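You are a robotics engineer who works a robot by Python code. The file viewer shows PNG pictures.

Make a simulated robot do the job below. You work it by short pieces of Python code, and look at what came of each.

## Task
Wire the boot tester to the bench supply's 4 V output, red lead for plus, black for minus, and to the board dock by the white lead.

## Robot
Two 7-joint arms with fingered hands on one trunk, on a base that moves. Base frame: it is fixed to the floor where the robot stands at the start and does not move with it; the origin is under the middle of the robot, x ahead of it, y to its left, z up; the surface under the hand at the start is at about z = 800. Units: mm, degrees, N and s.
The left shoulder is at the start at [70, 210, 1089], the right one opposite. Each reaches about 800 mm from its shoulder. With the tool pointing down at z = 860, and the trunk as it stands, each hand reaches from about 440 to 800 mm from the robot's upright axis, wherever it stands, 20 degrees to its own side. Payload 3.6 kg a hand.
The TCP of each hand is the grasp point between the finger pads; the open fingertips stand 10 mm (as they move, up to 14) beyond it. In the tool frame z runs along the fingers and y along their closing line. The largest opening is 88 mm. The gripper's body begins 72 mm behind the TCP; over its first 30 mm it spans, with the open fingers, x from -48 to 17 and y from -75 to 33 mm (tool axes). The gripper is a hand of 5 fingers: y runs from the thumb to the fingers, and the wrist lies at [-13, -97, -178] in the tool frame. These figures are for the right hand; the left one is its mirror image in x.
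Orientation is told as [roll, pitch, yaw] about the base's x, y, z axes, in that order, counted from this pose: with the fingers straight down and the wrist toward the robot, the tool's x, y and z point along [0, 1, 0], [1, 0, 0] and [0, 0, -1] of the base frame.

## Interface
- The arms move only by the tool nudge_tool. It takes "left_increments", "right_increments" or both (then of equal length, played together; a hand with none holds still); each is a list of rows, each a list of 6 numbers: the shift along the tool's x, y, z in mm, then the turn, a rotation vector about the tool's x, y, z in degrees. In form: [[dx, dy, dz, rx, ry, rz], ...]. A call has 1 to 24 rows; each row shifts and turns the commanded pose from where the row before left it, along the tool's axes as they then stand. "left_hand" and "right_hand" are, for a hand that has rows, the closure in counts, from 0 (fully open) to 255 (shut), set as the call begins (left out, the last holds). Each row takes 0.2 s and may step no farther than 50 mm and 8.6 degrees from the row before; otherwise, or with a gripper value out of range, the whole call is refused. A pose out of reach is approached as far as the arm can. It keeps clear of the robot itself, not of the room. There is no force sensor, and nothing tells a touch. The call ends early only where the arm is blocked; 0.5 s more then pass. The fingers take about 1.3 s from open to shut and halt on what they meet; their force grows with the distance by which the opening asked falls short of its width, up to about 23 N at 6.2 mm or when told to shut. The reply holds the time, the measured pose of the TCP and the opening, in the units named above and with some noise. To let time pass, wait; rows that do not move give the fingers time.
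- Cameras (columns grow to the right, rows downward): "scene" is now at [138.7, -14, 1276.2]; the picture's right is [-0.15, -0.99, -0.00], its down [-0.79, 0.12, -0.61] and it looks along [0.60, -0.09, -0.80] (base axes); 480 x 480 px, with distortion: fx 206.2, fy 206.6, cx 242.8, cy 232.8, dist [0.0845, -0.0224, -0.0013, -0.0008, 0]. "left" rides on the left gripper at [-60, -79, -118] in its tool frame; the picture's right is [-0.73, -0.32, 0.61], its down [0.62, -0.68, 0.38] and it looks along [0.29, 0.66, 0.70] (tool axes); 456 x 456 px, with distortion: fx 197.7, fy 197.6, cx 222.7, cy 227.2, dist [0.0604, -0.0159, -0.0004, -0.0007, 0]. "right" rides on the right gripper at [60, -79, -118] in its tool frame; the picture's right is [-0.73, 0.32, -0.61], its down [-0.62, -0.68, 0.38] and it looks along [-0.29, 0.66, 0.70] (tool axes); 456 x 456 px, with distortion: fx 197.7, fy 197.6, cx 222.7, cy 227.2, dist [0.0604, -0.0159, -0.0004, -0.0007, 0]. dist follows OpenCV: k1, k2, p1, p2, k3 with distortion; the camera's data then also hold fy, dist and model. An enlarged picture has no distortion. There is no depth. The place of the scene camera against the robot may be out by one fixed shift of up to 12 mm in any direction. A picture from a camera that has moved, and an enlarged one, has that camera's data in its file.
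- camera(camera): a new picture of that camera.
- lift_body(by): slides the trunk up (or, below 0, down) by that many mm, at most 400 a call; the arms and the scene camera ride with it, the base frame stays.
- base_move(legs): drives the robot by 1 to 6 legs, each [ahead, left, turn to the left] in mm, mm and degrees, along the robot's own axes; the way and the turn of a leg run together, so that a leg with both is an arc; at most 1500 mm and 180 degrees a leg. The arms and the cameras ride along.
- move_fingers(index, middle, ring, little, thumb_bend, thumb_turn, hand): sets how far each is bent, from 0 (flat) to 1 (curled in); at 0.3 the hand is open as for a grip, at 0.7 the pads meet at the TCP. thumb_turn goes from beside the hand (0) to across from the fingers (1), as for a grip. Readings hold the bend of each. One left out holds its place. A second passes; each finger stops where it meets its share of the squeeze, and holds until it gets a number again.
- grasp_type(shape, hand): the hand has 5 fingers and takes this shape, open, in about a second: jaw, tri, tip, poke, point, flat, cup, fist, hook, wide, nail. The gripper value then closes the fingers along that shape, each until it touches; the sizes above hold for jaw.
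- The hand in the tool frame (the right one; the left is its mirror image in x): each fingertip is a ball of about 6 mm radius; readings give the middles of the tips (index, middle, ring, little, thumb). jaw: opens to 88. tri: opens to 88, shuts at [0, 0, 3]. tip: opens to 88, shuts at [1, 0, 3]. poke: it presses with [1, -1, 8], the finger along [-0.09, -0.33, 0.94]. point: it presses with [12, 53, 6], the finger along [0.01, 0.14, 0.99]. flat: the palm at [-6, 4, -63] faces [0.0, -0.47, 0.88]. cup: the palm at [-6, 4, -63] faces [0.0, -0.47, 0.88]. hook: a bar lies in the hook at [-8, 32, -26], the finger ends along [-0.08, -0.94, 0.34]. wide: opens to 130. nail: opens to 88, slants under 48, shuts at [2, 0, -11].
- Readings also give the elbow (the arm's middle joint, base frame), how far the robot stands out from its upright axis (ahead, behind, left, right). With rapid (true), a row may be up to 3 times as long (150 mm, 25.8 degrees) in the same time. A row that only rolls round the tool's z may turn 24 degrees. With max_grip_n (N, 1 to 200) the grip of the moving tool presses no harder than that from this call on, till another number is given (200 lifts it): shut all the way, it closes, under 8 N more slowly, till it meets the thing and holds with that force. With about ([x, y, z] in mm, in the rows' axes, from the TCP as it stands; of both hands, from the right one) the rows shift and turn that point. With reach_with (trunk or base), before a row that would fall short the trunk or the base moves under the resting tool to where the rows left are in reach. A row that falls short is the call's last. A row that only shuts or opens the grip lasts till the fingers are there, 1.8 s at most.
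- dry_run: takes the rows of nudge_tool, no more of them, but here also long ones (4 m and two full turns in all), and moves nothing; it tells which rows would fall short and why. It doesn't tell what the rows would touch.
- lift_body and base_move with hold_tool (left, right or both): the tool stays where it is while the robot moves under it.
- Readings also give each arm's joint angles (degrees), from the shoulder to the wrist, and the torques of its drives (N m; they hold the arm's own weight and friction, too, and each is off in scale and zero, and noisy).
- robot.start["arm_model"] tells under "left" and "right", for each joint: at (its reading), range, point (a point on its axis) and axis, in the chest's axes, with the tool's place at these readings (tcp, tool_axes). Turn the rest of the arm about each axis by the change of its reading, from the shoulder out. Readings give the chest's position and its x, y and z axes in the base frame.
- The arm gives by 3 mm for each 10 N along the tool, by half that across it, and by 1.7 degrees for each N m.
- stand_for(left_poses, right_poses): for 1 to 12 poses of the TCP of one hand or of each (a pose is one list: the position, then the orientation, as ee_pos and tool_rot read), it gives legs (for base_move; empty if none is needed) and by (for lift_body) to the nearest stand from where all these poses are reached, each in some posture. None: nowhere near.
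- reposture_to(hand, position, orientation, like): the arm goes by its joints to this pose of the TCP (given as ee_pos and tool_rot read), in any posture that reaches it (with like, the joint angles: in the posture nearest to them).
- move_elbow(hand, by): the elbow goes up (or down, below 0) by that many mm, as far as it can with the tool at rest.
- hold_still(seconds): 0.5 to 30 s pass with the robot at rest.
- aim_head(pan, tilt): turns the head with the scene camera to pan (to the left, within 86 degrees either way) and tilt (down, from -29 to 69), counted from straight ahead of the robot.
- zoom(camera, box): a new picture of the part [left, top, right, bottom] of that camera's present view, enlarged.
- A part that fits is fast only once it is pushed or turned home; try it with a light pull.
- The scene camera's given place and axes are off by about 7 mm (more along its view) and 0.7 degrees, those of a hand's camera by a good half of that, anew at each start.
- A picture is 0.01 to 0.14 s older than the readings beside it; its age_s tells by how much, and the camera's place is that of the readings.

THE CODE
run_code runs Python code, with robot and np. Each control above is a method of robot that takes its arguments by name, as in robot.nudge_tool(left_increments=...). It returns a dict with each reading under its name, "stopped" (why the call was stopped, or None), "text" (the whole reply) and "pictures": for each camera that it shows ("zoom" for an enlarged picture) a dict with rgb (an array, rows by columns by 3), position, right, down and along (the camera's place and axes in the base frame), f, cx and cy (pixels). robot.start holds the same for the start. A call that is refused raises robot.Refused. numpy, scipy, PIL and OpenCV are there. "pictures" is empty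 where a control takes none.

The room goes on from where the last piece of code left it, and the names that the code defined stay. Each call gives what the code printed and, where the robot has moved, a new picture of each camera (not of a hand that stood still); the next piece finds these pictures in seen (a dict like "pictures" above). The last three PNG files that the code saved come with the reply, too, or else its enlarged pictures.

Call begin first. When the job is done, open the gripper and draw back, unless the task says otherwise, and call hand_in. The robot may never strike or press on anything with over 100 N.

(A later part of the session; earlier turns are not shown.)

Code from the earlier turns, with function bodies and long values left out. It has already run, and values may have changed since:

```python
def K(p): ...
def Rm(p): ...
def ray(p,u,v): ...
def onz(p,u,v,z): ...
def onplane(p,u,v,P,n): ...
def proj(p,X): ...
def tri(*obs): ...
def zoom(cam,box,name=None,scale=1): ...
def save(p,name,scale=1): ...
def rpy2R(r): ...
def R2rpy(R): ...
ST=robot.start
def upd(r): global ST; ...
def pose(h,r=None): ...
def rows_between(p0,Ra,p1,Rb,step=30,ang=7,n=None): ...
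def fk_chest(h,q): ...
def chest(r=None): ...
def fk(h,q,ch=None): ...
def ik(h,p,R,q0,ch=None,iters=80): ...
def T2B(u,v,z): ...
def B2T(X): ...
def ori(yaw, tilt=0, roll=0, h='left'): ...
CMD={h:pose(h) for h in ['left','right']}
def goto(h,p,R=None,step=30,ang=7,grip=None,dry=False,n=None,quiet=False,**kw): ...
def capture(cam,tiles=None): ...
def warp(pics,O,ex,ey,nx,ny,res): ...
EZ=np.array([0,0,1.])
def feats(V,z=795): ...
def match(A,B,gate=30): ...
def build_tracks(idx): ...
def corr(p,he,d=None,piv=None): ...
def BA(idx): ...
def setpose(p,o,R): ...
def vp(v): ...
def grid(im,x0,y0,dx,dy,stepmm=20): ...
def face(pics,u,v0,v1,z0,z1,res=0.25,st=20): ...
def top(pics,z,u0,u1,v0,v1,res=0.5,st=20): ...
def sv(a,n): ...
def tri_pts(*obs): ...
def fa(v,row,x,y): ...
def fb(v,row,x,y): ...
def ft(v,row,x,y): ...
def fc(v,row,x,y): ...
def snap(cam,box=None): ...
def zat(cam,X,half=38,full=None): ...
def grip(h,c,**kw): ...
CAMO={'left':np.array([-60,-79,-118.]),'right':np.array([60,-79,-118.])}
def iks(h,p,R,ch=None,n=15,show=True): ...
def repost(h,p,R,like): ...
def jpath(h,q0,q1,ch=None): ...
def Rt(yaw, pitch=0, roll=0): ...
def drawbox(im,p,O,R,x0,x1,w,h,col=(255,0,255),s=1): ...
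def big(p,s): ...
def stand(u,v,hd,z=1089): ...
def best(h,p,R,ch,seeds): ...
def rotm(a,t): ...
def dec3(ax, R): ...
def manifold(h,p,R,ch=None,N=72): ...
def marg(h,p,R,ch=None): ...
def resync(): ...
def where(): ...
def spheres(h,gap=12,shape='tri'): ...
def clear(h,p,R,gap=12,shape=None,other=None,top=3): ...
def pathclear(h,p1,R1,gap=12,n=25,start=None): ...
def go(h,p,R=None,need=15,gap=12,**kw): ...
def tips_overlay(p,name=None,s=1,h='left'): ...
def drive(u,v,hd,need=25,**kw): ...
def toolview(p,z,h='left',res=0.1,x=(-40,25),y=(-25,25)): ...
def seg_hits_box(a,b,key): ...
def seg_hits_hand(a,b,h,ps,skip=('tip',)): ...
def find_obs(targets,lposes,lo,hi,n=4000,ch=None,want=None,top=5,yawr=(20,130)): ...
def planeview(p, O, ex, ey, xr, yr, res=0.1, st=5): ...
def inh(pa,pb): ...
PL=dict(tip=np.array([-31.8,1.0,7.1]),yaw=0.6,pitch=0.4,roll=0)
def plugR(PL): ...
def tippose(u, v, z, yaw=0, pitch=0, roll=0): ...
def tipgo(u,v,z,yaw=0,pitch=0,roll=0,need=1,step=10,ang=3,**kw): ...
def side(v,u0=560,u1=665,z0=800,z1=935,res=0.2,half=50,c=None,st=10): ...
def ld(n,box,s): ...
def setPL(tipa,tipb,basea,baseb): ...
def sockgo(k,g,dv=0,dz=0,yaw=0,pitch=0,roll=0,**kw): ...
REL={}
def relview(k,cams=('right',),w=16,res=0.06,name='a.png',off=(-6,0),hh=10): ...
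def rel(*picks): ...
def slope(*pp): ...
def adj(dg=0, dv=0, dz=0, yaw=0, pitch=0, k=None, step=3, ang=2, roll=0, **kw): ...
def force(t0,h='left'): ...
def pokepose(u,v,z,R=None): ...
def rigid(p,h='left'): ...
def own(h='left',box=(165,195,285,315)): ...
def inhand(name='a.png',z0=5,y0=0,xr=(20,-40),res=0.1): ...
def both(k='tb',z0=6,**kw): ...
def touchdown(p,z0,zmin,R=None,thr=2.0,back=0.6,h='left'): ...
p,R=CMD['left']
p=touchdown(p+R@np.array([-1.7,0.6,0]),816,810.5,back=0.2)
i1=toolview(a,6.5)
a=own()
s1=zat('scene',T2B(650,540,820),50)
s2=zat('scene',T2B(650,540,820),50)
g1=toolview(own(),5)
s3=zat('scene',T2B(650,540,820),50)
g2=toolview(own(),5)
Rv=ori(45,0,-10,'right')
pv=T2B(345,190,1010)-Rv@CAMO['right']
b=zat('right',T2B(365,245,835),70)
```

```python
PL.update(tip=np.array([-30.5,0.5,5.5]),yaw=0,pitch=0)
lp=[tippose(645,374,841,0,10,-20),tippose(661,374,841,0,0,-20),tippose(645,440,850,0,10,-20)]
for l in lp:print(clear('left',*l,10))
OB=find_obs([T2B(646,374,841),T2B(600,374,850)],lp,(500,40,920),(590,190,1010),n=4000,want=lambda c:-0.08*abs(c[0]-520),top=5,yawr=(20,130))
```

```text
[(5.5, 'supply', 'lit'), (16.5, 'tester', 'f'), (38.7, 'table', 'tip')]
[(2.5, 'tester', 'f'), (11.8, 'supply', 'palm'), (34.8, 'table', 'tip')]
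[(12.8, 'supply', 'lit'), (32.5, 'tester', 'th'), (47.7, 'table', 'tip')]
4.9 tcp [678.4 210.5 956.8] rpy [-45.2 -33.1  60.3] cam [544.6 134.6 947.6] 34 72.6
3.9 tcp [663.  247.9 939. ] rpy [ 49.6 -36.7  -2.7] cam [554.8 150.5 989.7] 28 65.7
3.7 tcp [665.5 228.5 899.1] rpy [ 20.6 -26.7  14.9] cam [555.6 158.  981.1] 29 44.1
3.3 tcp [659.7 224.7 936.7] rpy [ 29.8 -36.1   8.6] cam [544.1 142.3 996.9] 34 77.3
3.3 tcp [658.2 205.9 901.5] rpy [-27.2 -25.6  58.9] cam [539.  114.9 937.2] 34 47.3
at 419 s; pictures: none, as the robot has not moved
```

```python
OR1=OB[0][1:3]
go('right',T2B(520,130,980),ori(60,-20,20,'right'),step=25)
go('right',*OR1,step=20)
ims=[];gs=[]
for v in (455,430):
    tipgo(647,v,846,0,10,-20,need=3,step=5)
    ims.append(side(v,u0=560,u1=660,z0=800,z1=910,half=50)[0]);gs.append(toolview(own(),5.5));print(ST['left_fingertips'])
sv(np.hstack(ims),'a.png');sv(np.hstack(gs),'b.png')
```

```text
right at [520.4 129.9 980.9] err [ 0.4 -0.1  0.9] ang [-0.1 -0.1  0.3] fk-cmd [-2.2  0.8  1.8] gap 0.1 q [79.8, 21.9, -110.1, 127.2, 5.8, -59.3, 63.1] elb [ 474.6 -258.8 1186.6]
right at [679.3 211.3 956.4] err [ 0.8  0.8 -0.4] ang [-0.  -0.1  0.1] fk-cmd [-2.3  2.1  1.4] gap 0.1 q [65.0, 10.3, -100.9, 83.8, -37.3, -29.9, 72.9] elb [ 464.4 -198.3 1113.5]
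left at [619.  456.8 854. ] err [ 1.2  0.4 -2.6] ang [ 0.3 -0.1  0. ] fk-cmd [ 0.8 -0.1 -1.1] gap 7.0 q [80.5, 53.5, -113.6, 72.7, 80.5, -74.0, 113.6] elb [ 394.1  479.8 1207.4]
[[-8.0, 7.7, 2.9], [6.7, 7.6, 1.9], [21.1, -3.1, -55.3], [31.2, -3.6, -59.5], [1.5, -10.4, 2.9]]
left at [620.3 432.6 854.6] err [ 2.4  1.2 -2. ] ang [ 0.2  0.1 -0.1] fk-cmd [-0.9  2.3 -0.8] gap 7.9 q [82.8, 52.0, -116.5, 75.9, 81.4, -74.1, 117.8] elb [ 399.2  475.6 1208.8]
[[-7.3, 7.9, 2.4], [6.7, 7.6, 1.9], [21.1, -3.1, -55.3], [31.2, -3.6, -59.5], [0.5, -9.6, 2.1]]
at 426 s; pictures: scene, right, left, a.png, b.png
```

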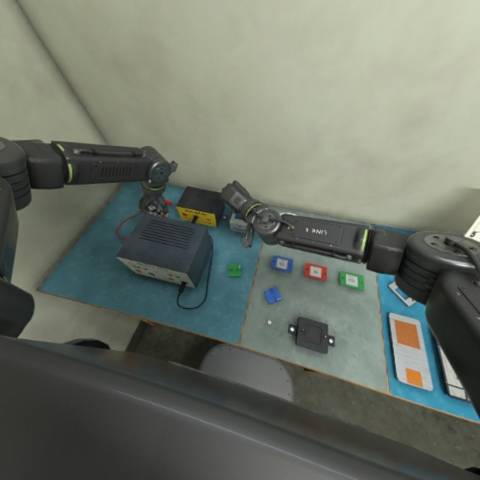

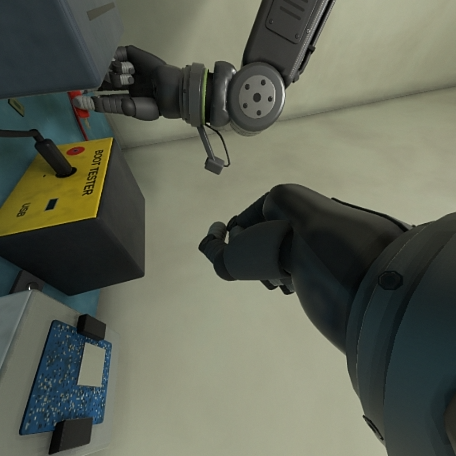

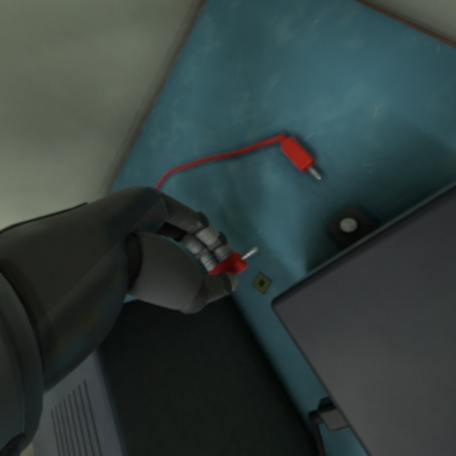

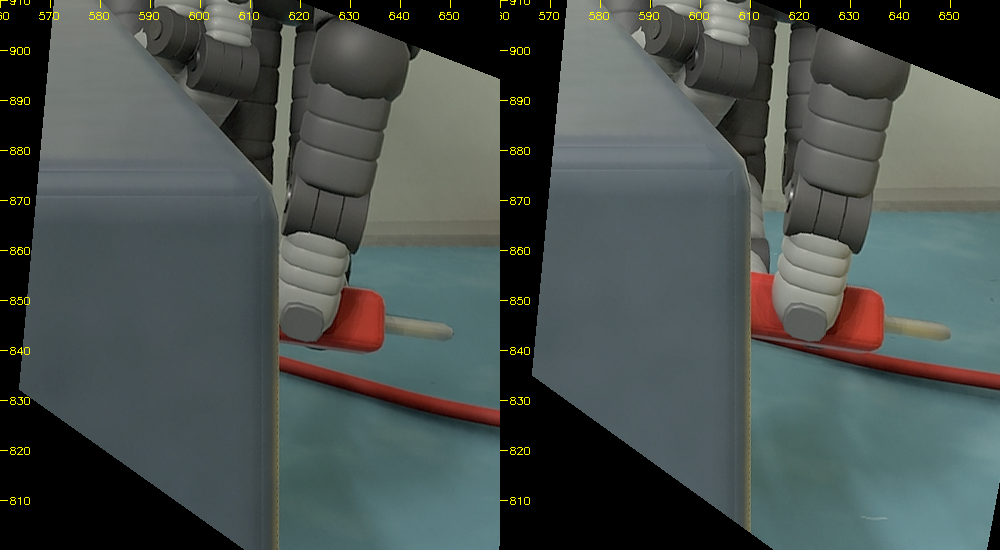

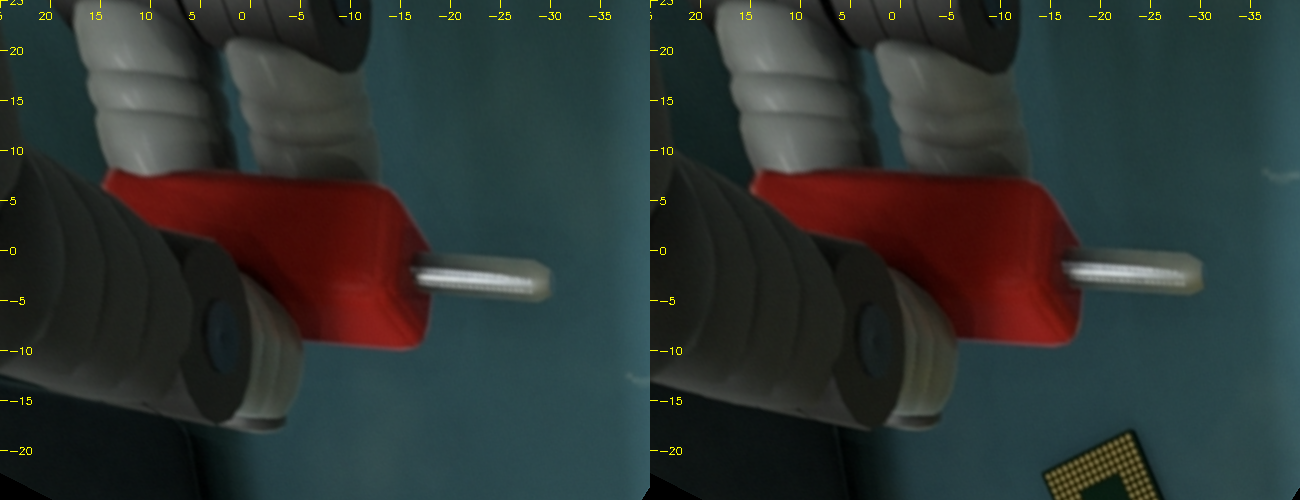

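```python
import inspect
print('cmd tip',B2T(CMD['left'][0]+CMD['left'][1]@PL['tip']), 'meas', B2T(pose('left')[0]+pose('left')[1]@PL['tip']))
pr=robot.camera(camera='right')['pictures']['right']
pl=robot.camera(camera='left')['pictures']['left']
ps=robot.camera(camera='scene')['pictures']['scene']
from PIL import Image
sv(np.hstack([np.array(Image.fromarray(p['rgb']).resize((640,640))) for p in (pl,pr,ps)]),'a.png')
z=zat('right',T2B(635,400,846),60);save(z,'b.png',1.5)
tp,R=pose('left');o=rigid(zat('left',tp+R@np.array([-12,0,6]),45))
sv(planeview(o,tp+R[:,2]*6,R[:,0],R[:,1],(25,-40),(18,-18),0.08,5),'c.png')
```

```text
cmd tip [647. 430. 846.] meas [649.4 431.1 844. ]
at 426 s; pictures: a.png, b.png, c.png
```

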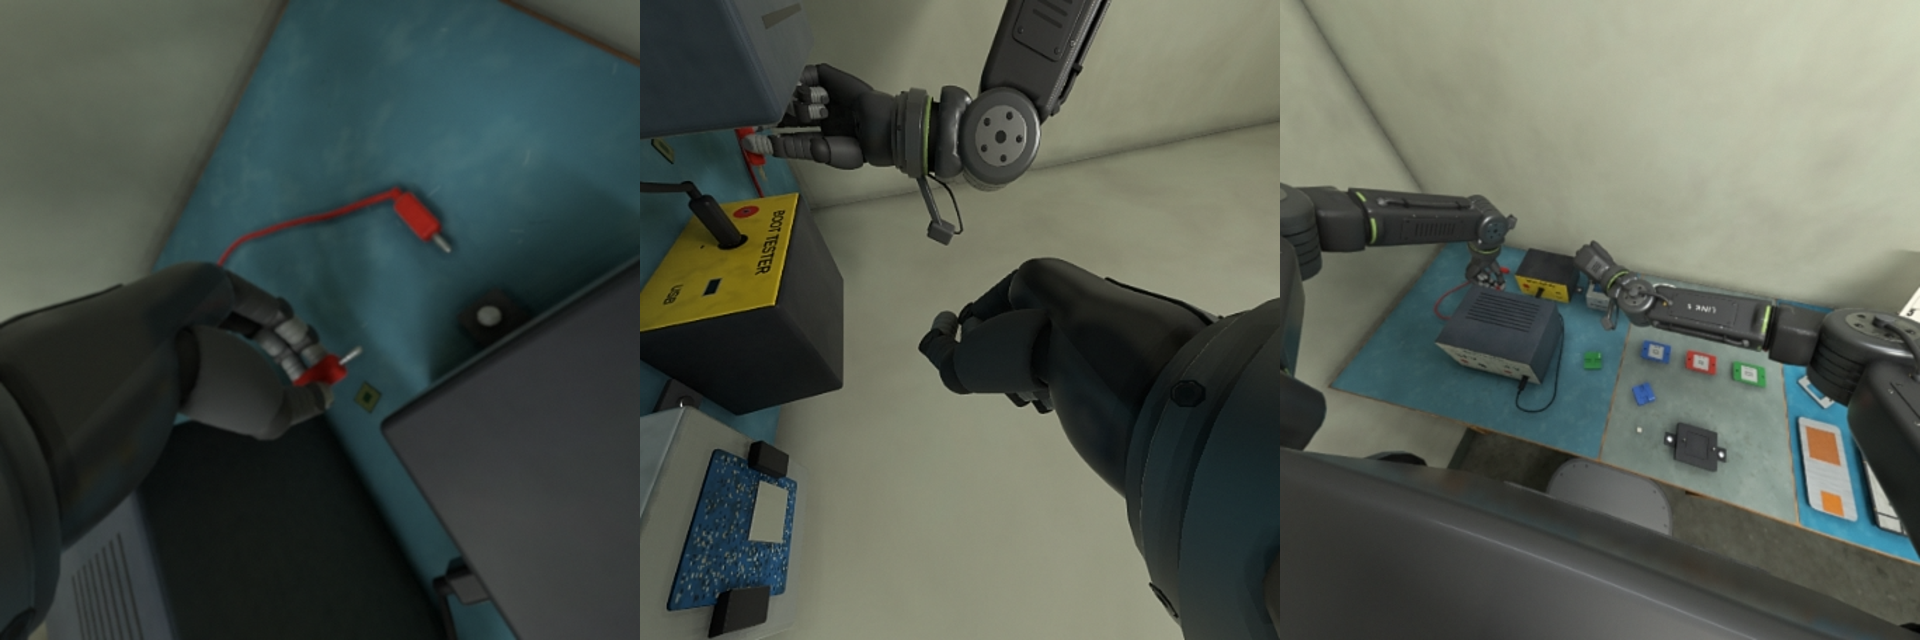

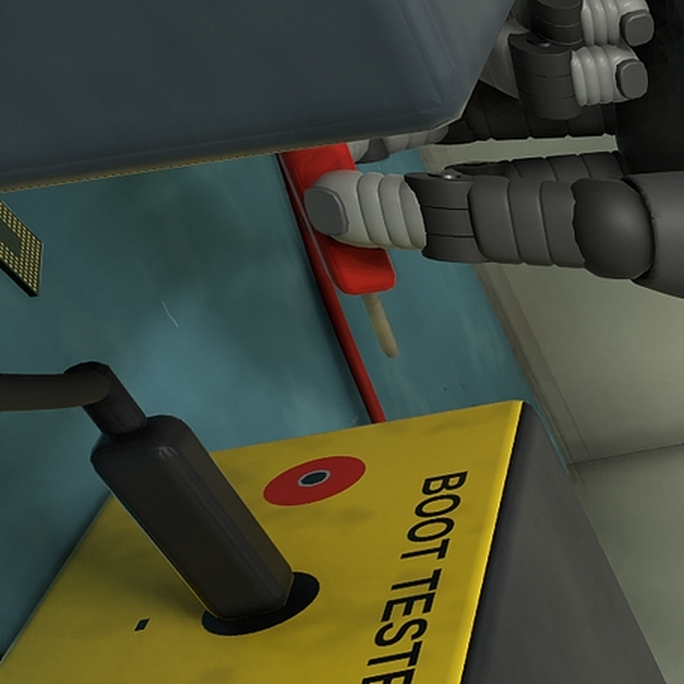

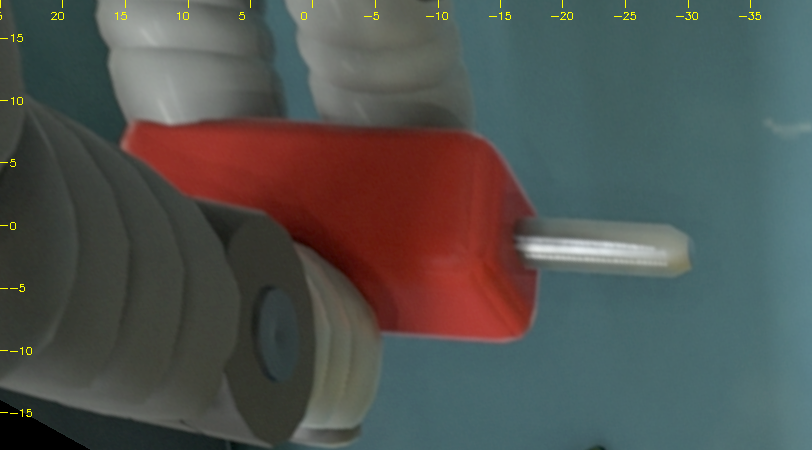

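```python
PL.update(tip=np.array([-30.3,-1.5,5.5]),yaw=-1.5)
for u,v,z,pit,rol in [(641.5,430,847,10,-20),(641.5,410,846,10,-20),(641.5,390,845,10,-20),(641.5,374,843,10,-20),(641.5,374,843,6,-20),(643,374,843,4,-20),(650,374,843,2,-20),(660,374,843,0,-20),(660,374,843,0,-25)]:
    p,R=tippose(u,v,z,0,pit,rol);print(u,v,z,pit,rol,B2T(p),clear('left',p,R,10), clear('left',p+T2B(2,1,0)-T2B(0,0,0)+[0,0,-2],R,10))
```

```text
641.5 430 847 10 -20 [612.5 432.5 857.1] [(5.4, 'supply', 'lit'), (29.2, 'tester', 'th'), (44.2, 'table', 'tip')] [(7.6, 'supply', 'lit'), (28.1, 'tester', 'th'), (42.2, 'table', 'tip')]
641.5 410 846 10 -20 [612.5 412.5 856.1] [(0.6, 'supply', 'lit'), (23.5, 'tester', 'th'), (43.2, 'table', 'tip')] [(2.6, 'supply', 'lit'), (21.5, 'tester', 'th'), (41.2, 'table', 'tip')]
641.5 390 845 10 -20 [612.5 392.5 855.1] [(1.2, 'supply', 'lit'), (23.4, 'tester', 'tip'), (42.2, 'table', 'tip')] [(3.2, 'supply', 'lit'), (21.5, 'tester', 'th'), (40.2, 'table', 'tip')]
641.5 374 843 10 -20 [612.5 376.5 853.1] [(1.7, 'supply', 'lit'), (20.6, 'tester', 'f'), (40.2, 'table', 'tip')] [(3.7, 'supply', 'lit'), (18.8, 'tester', 'f'), (38.2, 'table', 'tip')]
641.5 374 843 6 -20 [611.9 376.5 851.1] [(-1.5, 'supply', 'lit'), (21.3, 'tester', 'f'), (38.6, 'table', 'tip')] [(0.5, 'supply', 'lit'), (19.5, 'tester', 'f'), (36.6, 'table', 'tip')]
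643 374 843 4 -20 [613.1 376.5 850. ] [(-1.5, 'supply', 'lit'), (20.2, 'tester', 'f'), (37.9, 'table', 'tip')] [(0.5, 'supply', 'lit'), (18.4, 'tester', 'f'), (35.9, 'table', 'tip')]
650 374 843 2 -20 [619.9 376.5 849. ] [(3.1, 'supply', 'palm'), (13.6, 'tester', 'f'), (37.1, 'table', 'tip')] [(5.1, 'supply', 'palm'), (11.9, 'tester', 'f'), (35.1, 'table', 'tip')]
660 374 843 0 -20 [629.7 376.5 847.9] [(4.1, 'tester', 'tip'), (10.6, 'supply', 'palm'), (36.3, 'table', 'tip')] [(2.1, 'tester', 'tip'), (12.5, 'supply', 'palm'), (34.3, 'table', 'tip')]
660 374 843 0 -25 [629.7 377.  847.7] [(4.1, 'tester', 'tip'), (10.4, 'supply', 'palm'), (35.2, 'table', 'tip')] [(2.1, 'tester', 'tip'), (12.3, 'supply', 'palm'), (33.2, 'table', 'tip')]
at 426 s; pictures: none, as the robot has not moved
```

```python
for u,v,z,pit,rol in [(642,430,846,14,-20),(642,405,845,14,-20),(642,374,843,14,-20),(645,374,843,8,-20),(645,374,843,8,-10),(645,374,843,8,-30),(648,374,843,5,-20)]:
    p,R=tippose(u,v,z,0,pit,rol);print(u,v,z,pit,rol,B2T(p),clear('left',p,R,10), clear('left',p+T2B(2,1,0)-T2B(0,0,0)+[0,0,-2],R,10)[0])
tipgo(642,430,846,0,14,-20,step=4)
t0=np.array(ST['left_joint torques'])
tipgo(642,402,845,0,14,-20,step=5)
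print(force(t0),'meas tip',B2T(pose('left')[0]+pose('left')[1]@PL['tip']))
z=zat('right',T2B(630,385,846),70);save(z,'b.png',1.3)
z=zat('left',T2B(640,395,846),60);save(z,'c.png',1.3)
```

```text
642 430 846 14 -20 [613.8 432.5 858.1] [(9.7, 'supply', 'lit'), (27.2, 'tester', 'th'), (44.8, 'table', 'tip')] (11.8, 'supply', 'lit')
642 405 845 14 -20 [613.8 407.5 857.1] [(4.8, 'supply', 'lit'), (21.0, 'tester', 'th'), (43.8, 'table', 'tip')] (6.7, 'supply', 'lit')
642 374 843 14 -20 [613.8 376.5 855.1] [(5.7, 'supply', 'lit'), (19.3, 'tester', 'f'), (41.8, 'table', 'tip')] (7.7, 'supply', 'lit')
645 374 843 8 -20 [615.7 376.5 852.1] [(3.6, 'supply', 'lit'), (17.5, 'tester', 'f'), (39.4, 'table', 'tip')] (5.6, 'supply', 'lit')
645 374 843 8 -10 [615.7 375.7 852.5] [(4.5, 'supply', 'lit'), (16.7, 'tester', 'f'), (41.5, 'table', 'tip')] (6.5, 'supply', 'lit')
645 374 843 8 -30 [615.6 377.4 851.6] [(2.5, 'supply', 'lit'), (18.3, 'tester', 'f'), (37.4, 'table', 'tip')] (4.5, 'supply', 'lit')
648 374 843 5 -20 [618.2 376.5 850.6] [(4.3, 'supply', 'lit'), (15.1, 'tester', 'f'), (38.3, 'table', 'tip')] (6.2, 'supply', 'lit')
left at [615.4 432.3 855.3] err [ 1.6 -0.2 -2.8] ang [-0.3 -0.1  0.1] fk-cmd [-1.   0.7 -0.7] gap 7.5 q [85.2, 48.9, -121.3, 71.9, 88.0, -75.9, 115.3] elb [ 411.9  462.5 1213.8]
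left at [614.3 404.9 854.1] err [ 0.5  0.4 -3. ] ang [-0.2 -0.1  0.1] fk-cmd [-1.3  0.4 -0.6] gap 7.7 q [85.0, 47.2, -120.5, 74.7, 87.5, -76.9, 119.7] elb [ 417.9  457.6 1214.3]
[ 0.6 -1.  -0.1] meas tip [642.6 402.3 842. ]
at 429 s; pictures: scene, left, b.png, c.png
```

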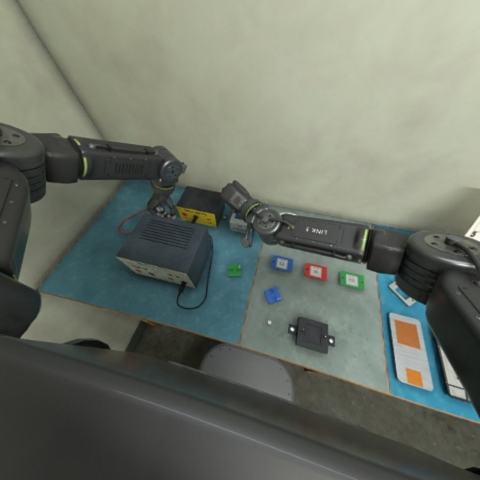

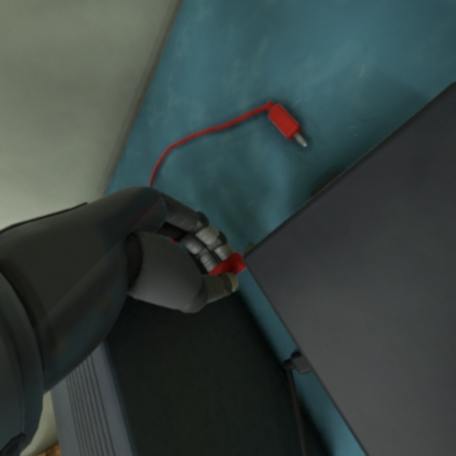

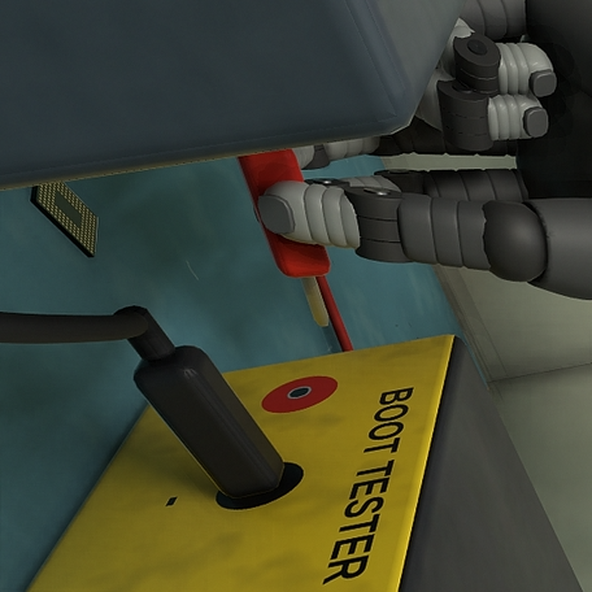

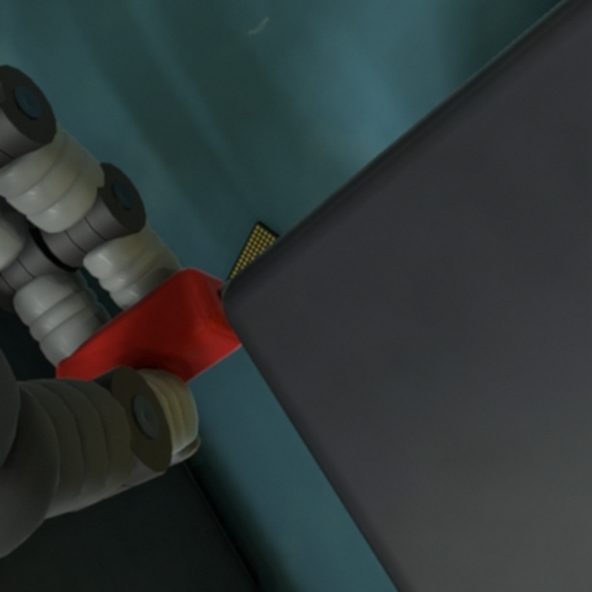

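```python
tipgo(642,388,845,0,14,-20,step=4,quiet=True);print(force(t0))
tipgo(642,375,844,0,14,-20,step=4);print(force(t0),'meas tip',B2T(pose('left')[0]+pose('left')[1]@PL['tip']))
relview('tr',w=20,hh=14,res=0.05,off=(-8,0));print(REL['c'])
z=zat('right',T2B(620,380,846),90);save(z,'b.png',1)
```

```text
[ 0.6 -0.8  0.6]
left at [614.4 378.3 854.7] err [ 0.7  0.8 -1.4] ang [-0.2 -0.1  0.1] fk-cmd [-0.6  0.6 -0. ] gap 7.8 q [86.1, 44.5, -122.3, 76.5, 88.8, -76.5, 123.5] elb [ 426.8  446.8 1216.4]
[ 0.4 -0.9  0.1] meas tip [642.7 375.7 842.6]
[(array([ 0.9, -0.4,  0. ]), array([0.1, 0.3, 0.9]), array([ 0.4,  0.9, -0.4]), np.float64(285.55196655740707))]
at 431 s; pictures: scene, left, a.png, b.png
```

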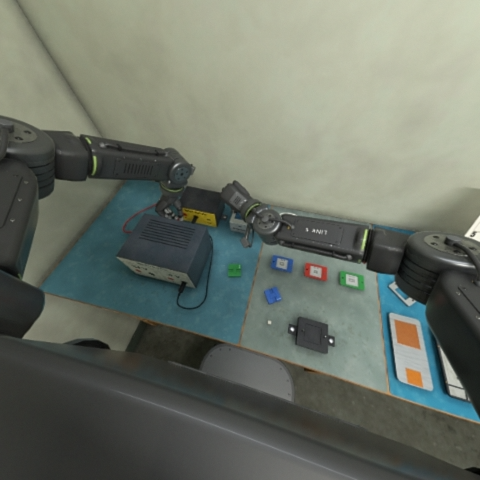

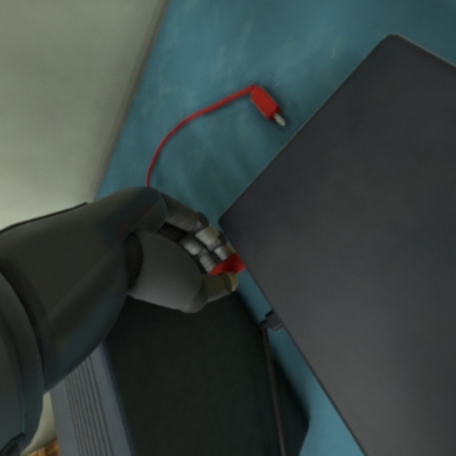

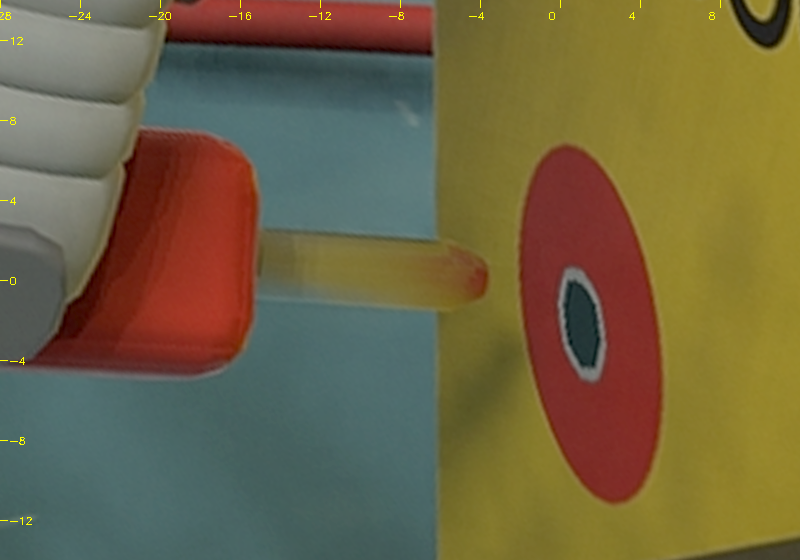

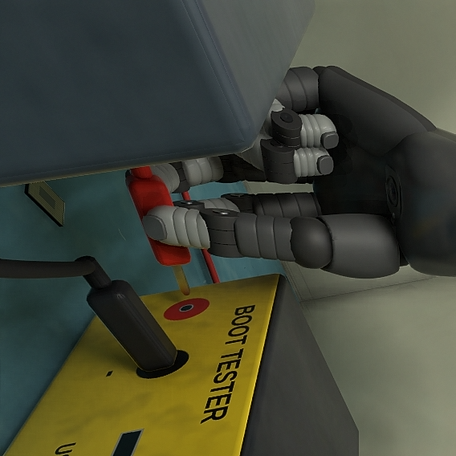

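```python
relview('tr',cams=('right','scene'),w=20,hh=14,res=0.06,off=(-6,0));print([np.round(np.array(c[:3]),2).tolist() for c in REL['c']],[c[3] for c in REL['c']])
```

```text
[[[0.92, -0.39, 0.0], [0.15, 0.35, 0.93], [0.37, 0.85, -0.38]], [[0.64, -0.77, 0.0], [0.59, 0.48, 0.65], [0.5, 0.41, -0.76]]] [np.float64(285.55196655740707), np.float64(763.8901668637343)]
at 431 s; pictures: a.png
```

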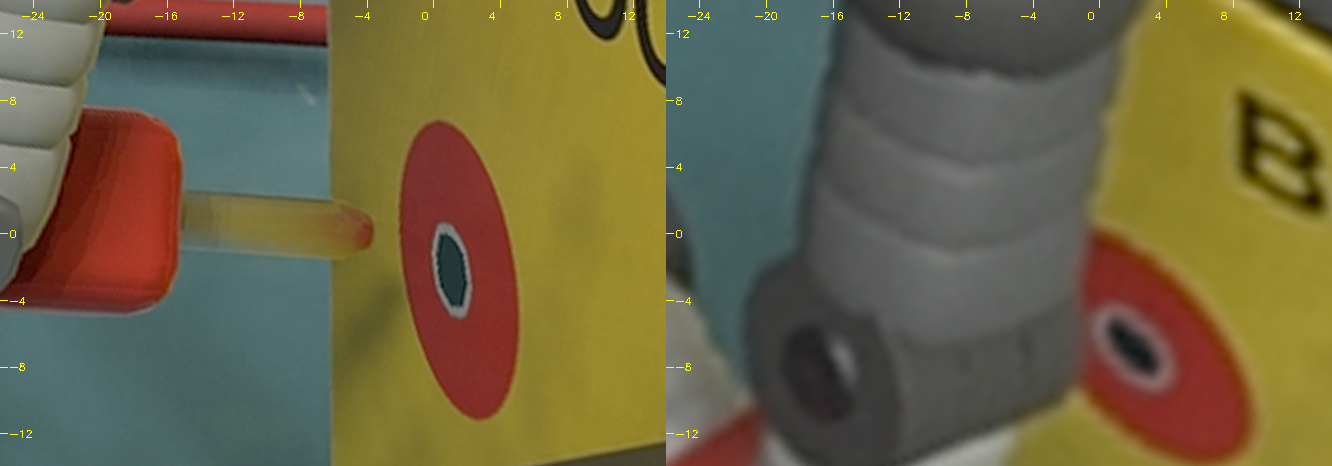

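```python
adj(2.5,-1,-2.4,0,-4,k='tr');print(force(t0),'meas tip',B2T(pose('left')[0]+pose('left')[1]@PL['tip']))
relview('tr',w=14,hh=9,res=0.035,off=(-5,-1))
```

```text
left at [616.7 375.6 850.6] err [ 1.2 -0.9 -1.1] ang [0.1 0.2 0.1] fk-cmd [-1.2  0.5  0.8] gap 7.8 q [86.3, 46.0, -122.6, 79.9, 85.4, -73.6, 127.3] elb [ 421.   454.6 1216.4]
[ 0.5 -0.9  0.2] meas tip [645.7 373.2 840.4]
at 432 s; pictures: scene, left, a.png
```

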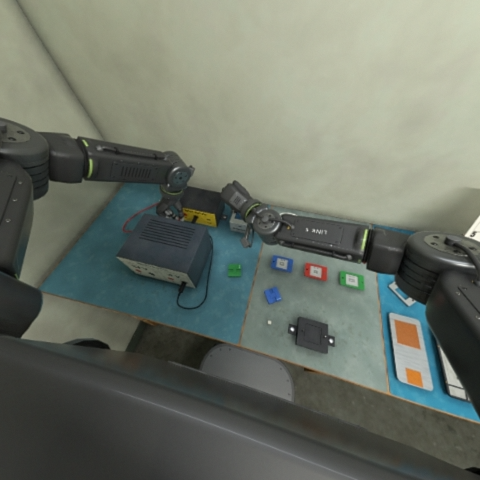

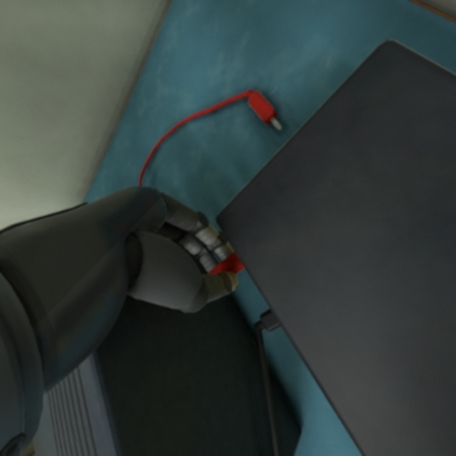

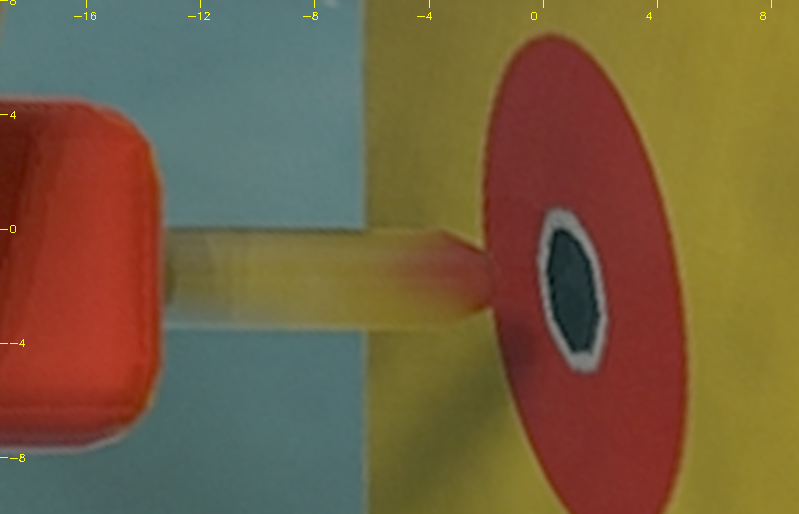

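```python
adj(2.3,0,-0.7,0,-2,k='tr');print(force(t0),'meas tip',B2T(pose('left')[0]+pose('left')[1]@PL['tip']))
relview('tr',w=14,hh=9,res=0.035,off=(-5,-1))
```

```text
left at [618.6 376.3 849.1] err [ 1.1 -0.2 -0.9] ang [-0.1  0.   0.1] fk-cmd [-0.9  1.6  0.2] gap 7.3 q [86.2, 46.9, -122.6, 81.1, 83.7, -71.7, 128.8] elb [ 417.8  457.7 1218.5]
[ 0.8 -1.3 -1. ] meas tip [647.9 373.8 840. ]
at 433 s; pictures: scene, a.png
```

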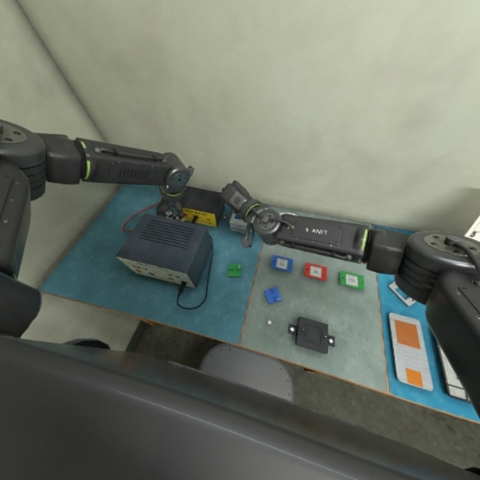

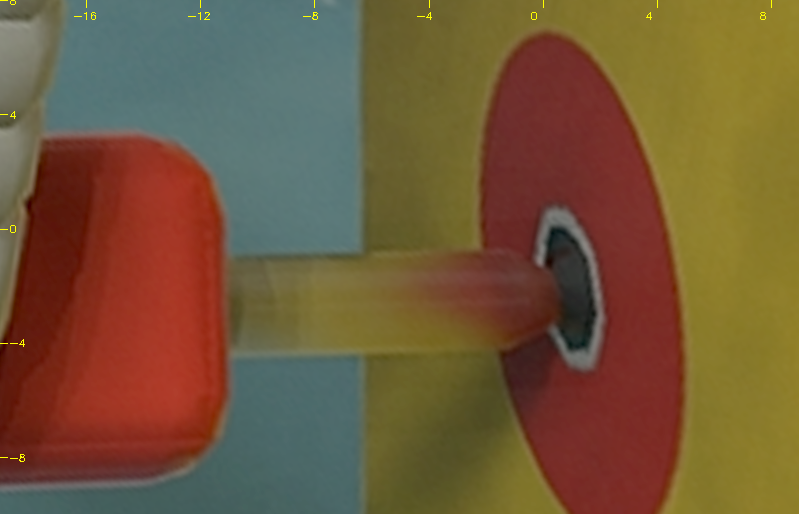

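```python
adj(2,0,0.3,0,-2.5,k='tr');print(force(t0),'meas tip',B2T(pose('left')[0]+pose('left')[1]@PL['tip']))
relview('tr',w=14,hh=9,res=0.035,off=(-5,-1))
```

```text
left at [619.7 377.2 848.4] err [ 0.6  0.6 -0.6] ang [-0.2  0.  -0.1] fk-cmd [-0.6 -0.1  0.3] gap 7.6 q [86.4, 47.9, -122.8, 83.4, 81.0, -69.8, 131.4] elb [ 415.9  459.9 1221.3]
[ 0.5 -0.9 -0.1] meas tip [649.4 374.5 840.6]
at 434 s; pictures: scene, a.png
```

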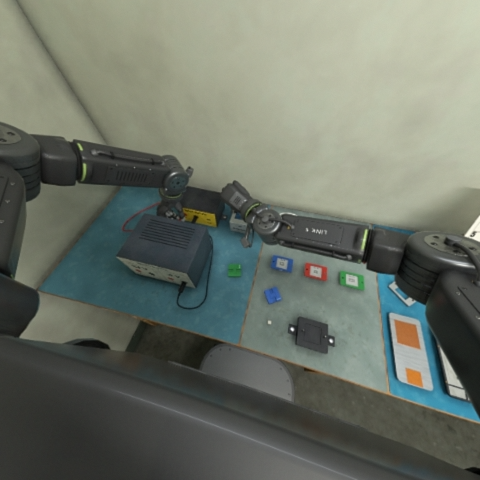

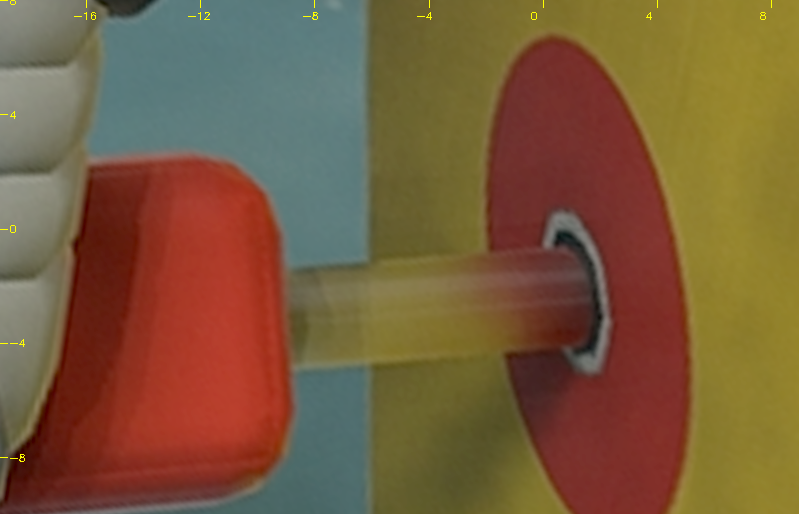

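```python
adj(2.5,0,0.1,0,-3,k='tr',quiet=True);print(force(t0))
adj(3,0,0,0,-2,k='tr');print(force(t0),'meas tip',B2T(pose('left')[0]+pose('left')[1]@PL['tip']))
relview('tr',w=18,hh=11,res=0.045,off=(-9,-1))
```

```text
[ 2.4 -1.  -0.6]
left at [624.2 377.1 845.1] err [ 0.2  0.6 -1.4] ang [ 0.1  0.1 -0. ] fk-cmd [-1.7  0.8  0.1] gap 7.6 q [86.3, 49.6, -123.1, 86.6, 75.8, -66.5, 136.5] elb [ 408.5  468.9 1218.2]
[ 3.  -1.4 -0.2] meas tip [654.4 374.6 839.8]
at 436 s; pictures: scene, left, a.png
```

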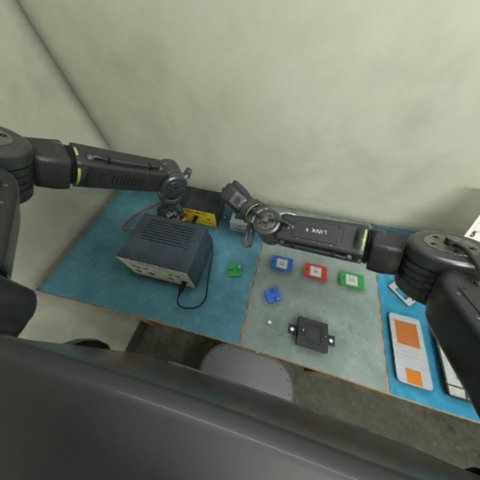

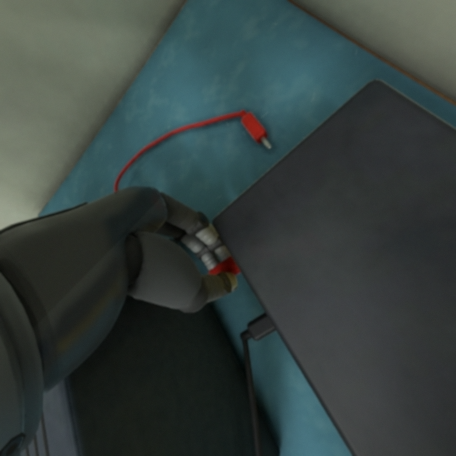

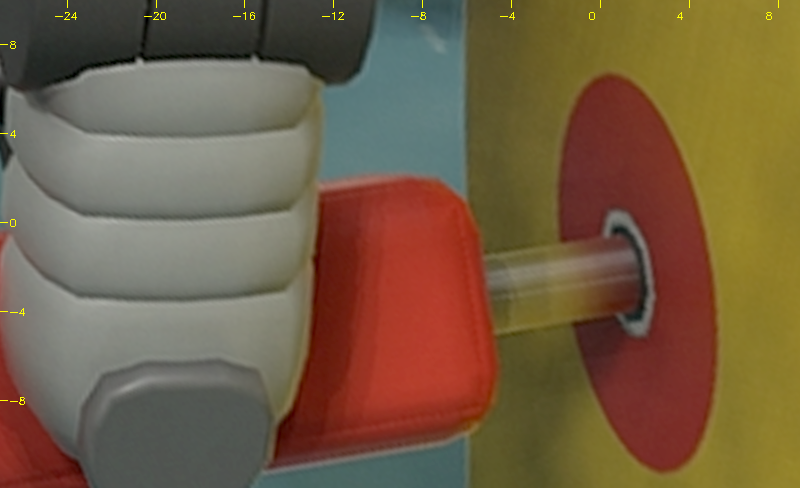

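```python
for i in range(4):
    adj(2.5,0,0,0,0,k='tr',quiet=True);F=force(t0);print(F,'meas tip',B2T(pose('left')[0]+pose('left')[1]@PL['tip']),ST['left_finger_gap'])
    if F[0]>15:break
relview('tr',w=18,hh=11,res=0.045,off=(-9,-1))
```

```text
[ 5.8 -0.9 -0.5] meas tip [655.6 374.2 839.4] 7.7
[ 9.4 -1.1 -1.2] meas tip [657.2 374.4 839.3] 7.7
[11.3 -0.9 -1.6] meas tip [657.5 375.5 839.4] 7.5
[12.4 -0.6 -1.9] meas tip [660.1 374.3 840.9] 7.5
at 438 s; pictures: scene, left, a.png
```

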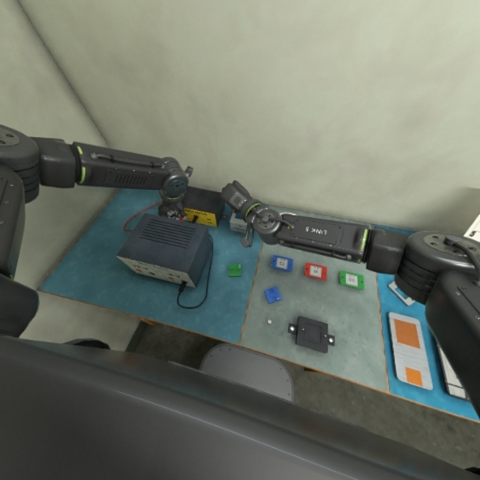

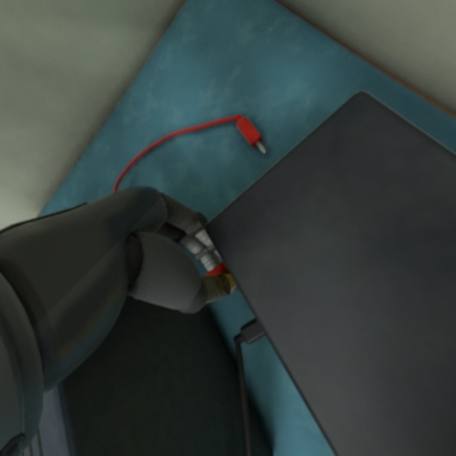

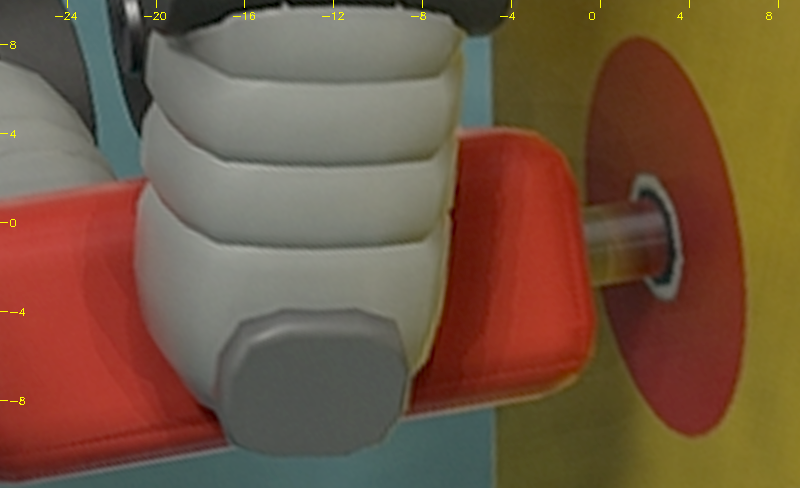

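```python
a=relview('tr',w=18,hh=11,res=0.06,off=(-9,-1),name=None);b=relview('tr',w=18,hh=11,res=0.06,off=(-9,-1),name=None)
sv(np.hstack([a,b]),'a.png')
z=zat('right',T2B(640,330,830),150);save(z,'b.png',2)
print(force(t0),ST['chest'] if 'chest' in ST else [k for k in ST])
```

```text
[12.4 -0.6 -1.9] ['stopped', 'text', 'time_s', 'left_ee_pos', 'left_tool_rot', 'left_finger_gap', 'left_shape', 'left_bend', 'left_fingertips', 'left_joint angles', 'left_joint torques', 'left_elbow', 'right_ee_pos', 'right_tool_rot', 'right_finger_gap', 'right_shape', 'right_bend', 'right_fingertips', 'right_joint angles', 'right_joint torques', 'right_elbow', "left joints allow a turn about the tool's z of", 'trunk travel left (down, up)', 'robot x, y, heading', 'stands out', 'chest position', 'chest axes', 'head pan, tilt', 'pictures']
at 438 s; pictures: a.png, b.png
```

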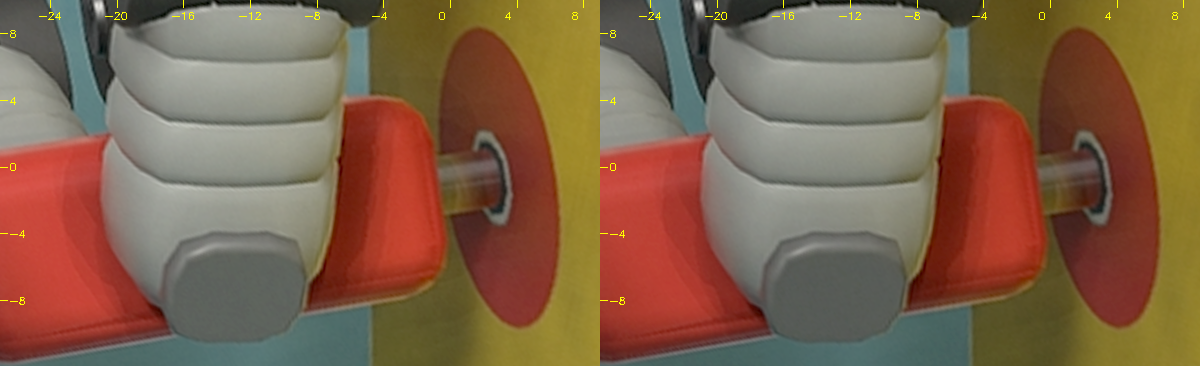

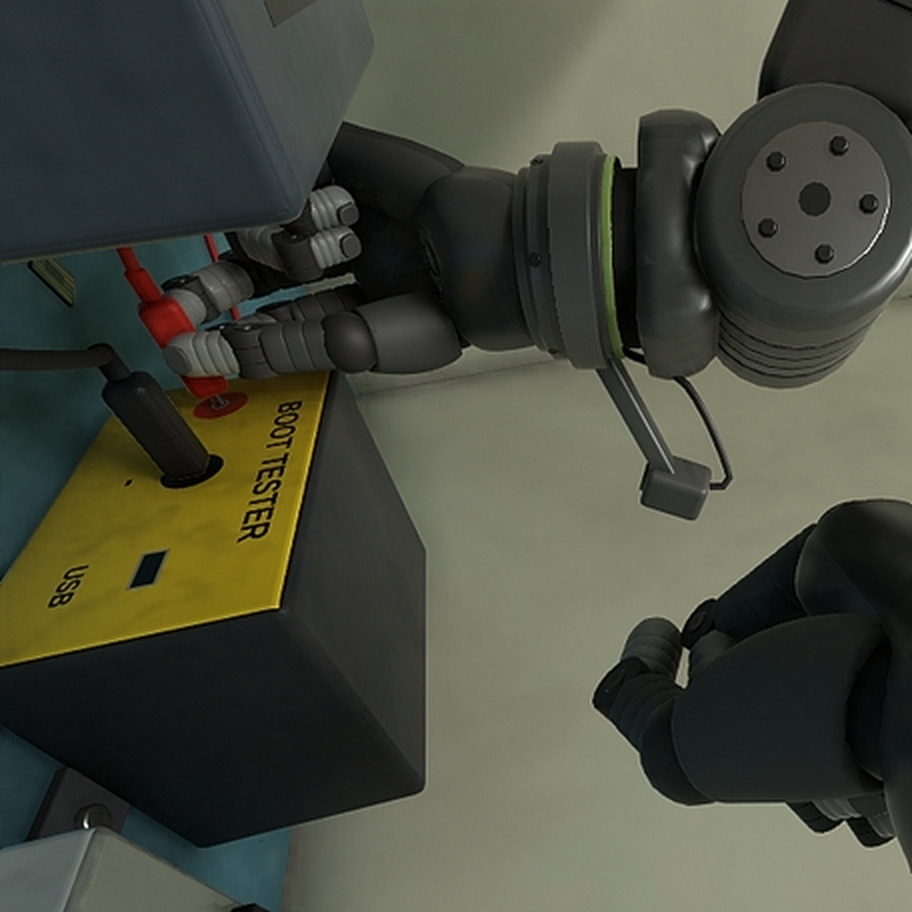

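```python
for i in range(2):
    adj(2.0,0,0.2,0,0,k='tr',quiet=True);F=force(t0);print(F,'meas tip',B2T(pose('left')[0]+pose('left')[1]@PL['tip']),ST['left_finger_gap'])
    if F[0]>18:break
relview('tr',w=18,hh=11,res=0.045,off=(-9,-1))
```

```text
[ 7.9 -0.1 -1.4] meas tip [665.9 374.2 839.6] 6.9
[ 9.5  0.4 -1.1] meas tip [666.5 374.2 839.8] 6.9
at 439 s; pictures: scene, left, a.png
```

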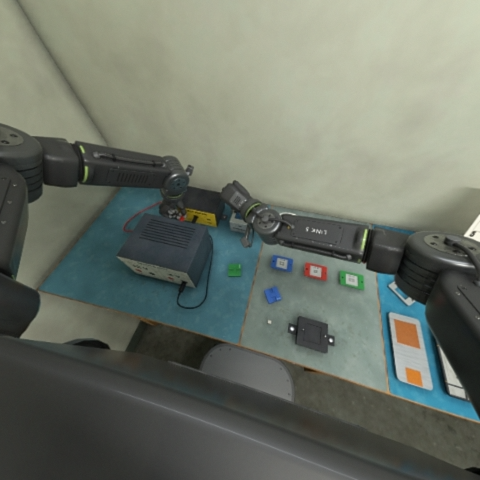

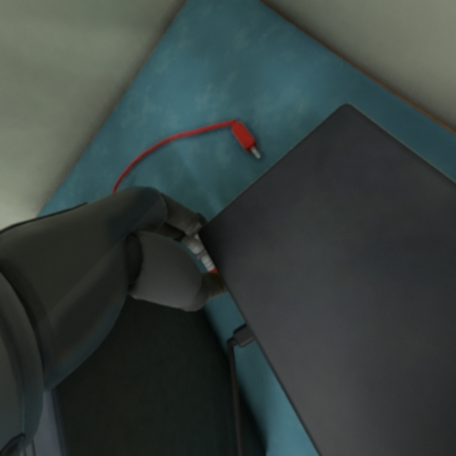

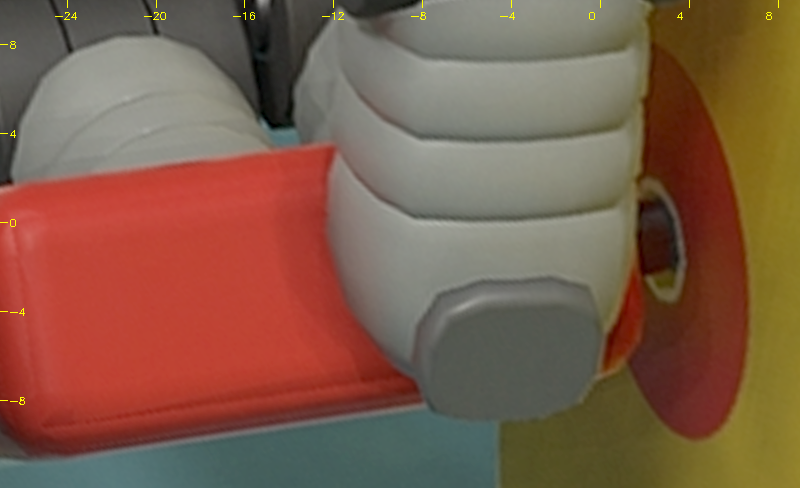

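```python
for i in range(3):
    adj(-2.2,0,0,0,0,k='tr',quiet=True);F=force(t0);print(F,'TCP',B2T(pose('left')[0]),ST['left_finger_gap'])
    if F[0]<2:break
grip('left',190);print(force(t0),ST['left_finger_gap'],B2T(pose('left')[0]),B2T(CMD['left'][0]))
relview('tr',w=24,hh=14,res=0.06,off=(-14,-1))
```

```text
[ 6.2  0.3 -1. ] TCP [635.8 376.9 845.3] 5.4
[ 0.3  0.6 -0.1] TCP [633.4 376.2 845.5] 6.8
190 gap 22.5 [[-6.3, 16.9, 3.2], [6.7, 17.2, 2.7], [20.9, -4.8, -49.0], [30.6, -5.8, -53.6], [0.4, -17.4, 1.7]] [0.6, 0.6, 0.97, 0.98, 0.6, 1.0]
[ 0.8 -1.  -0.6] 22.5 [633.6 376.4 844.9] [633.6 376.5 846.9]
at 442 s; pictures: scene, left, a.png
```

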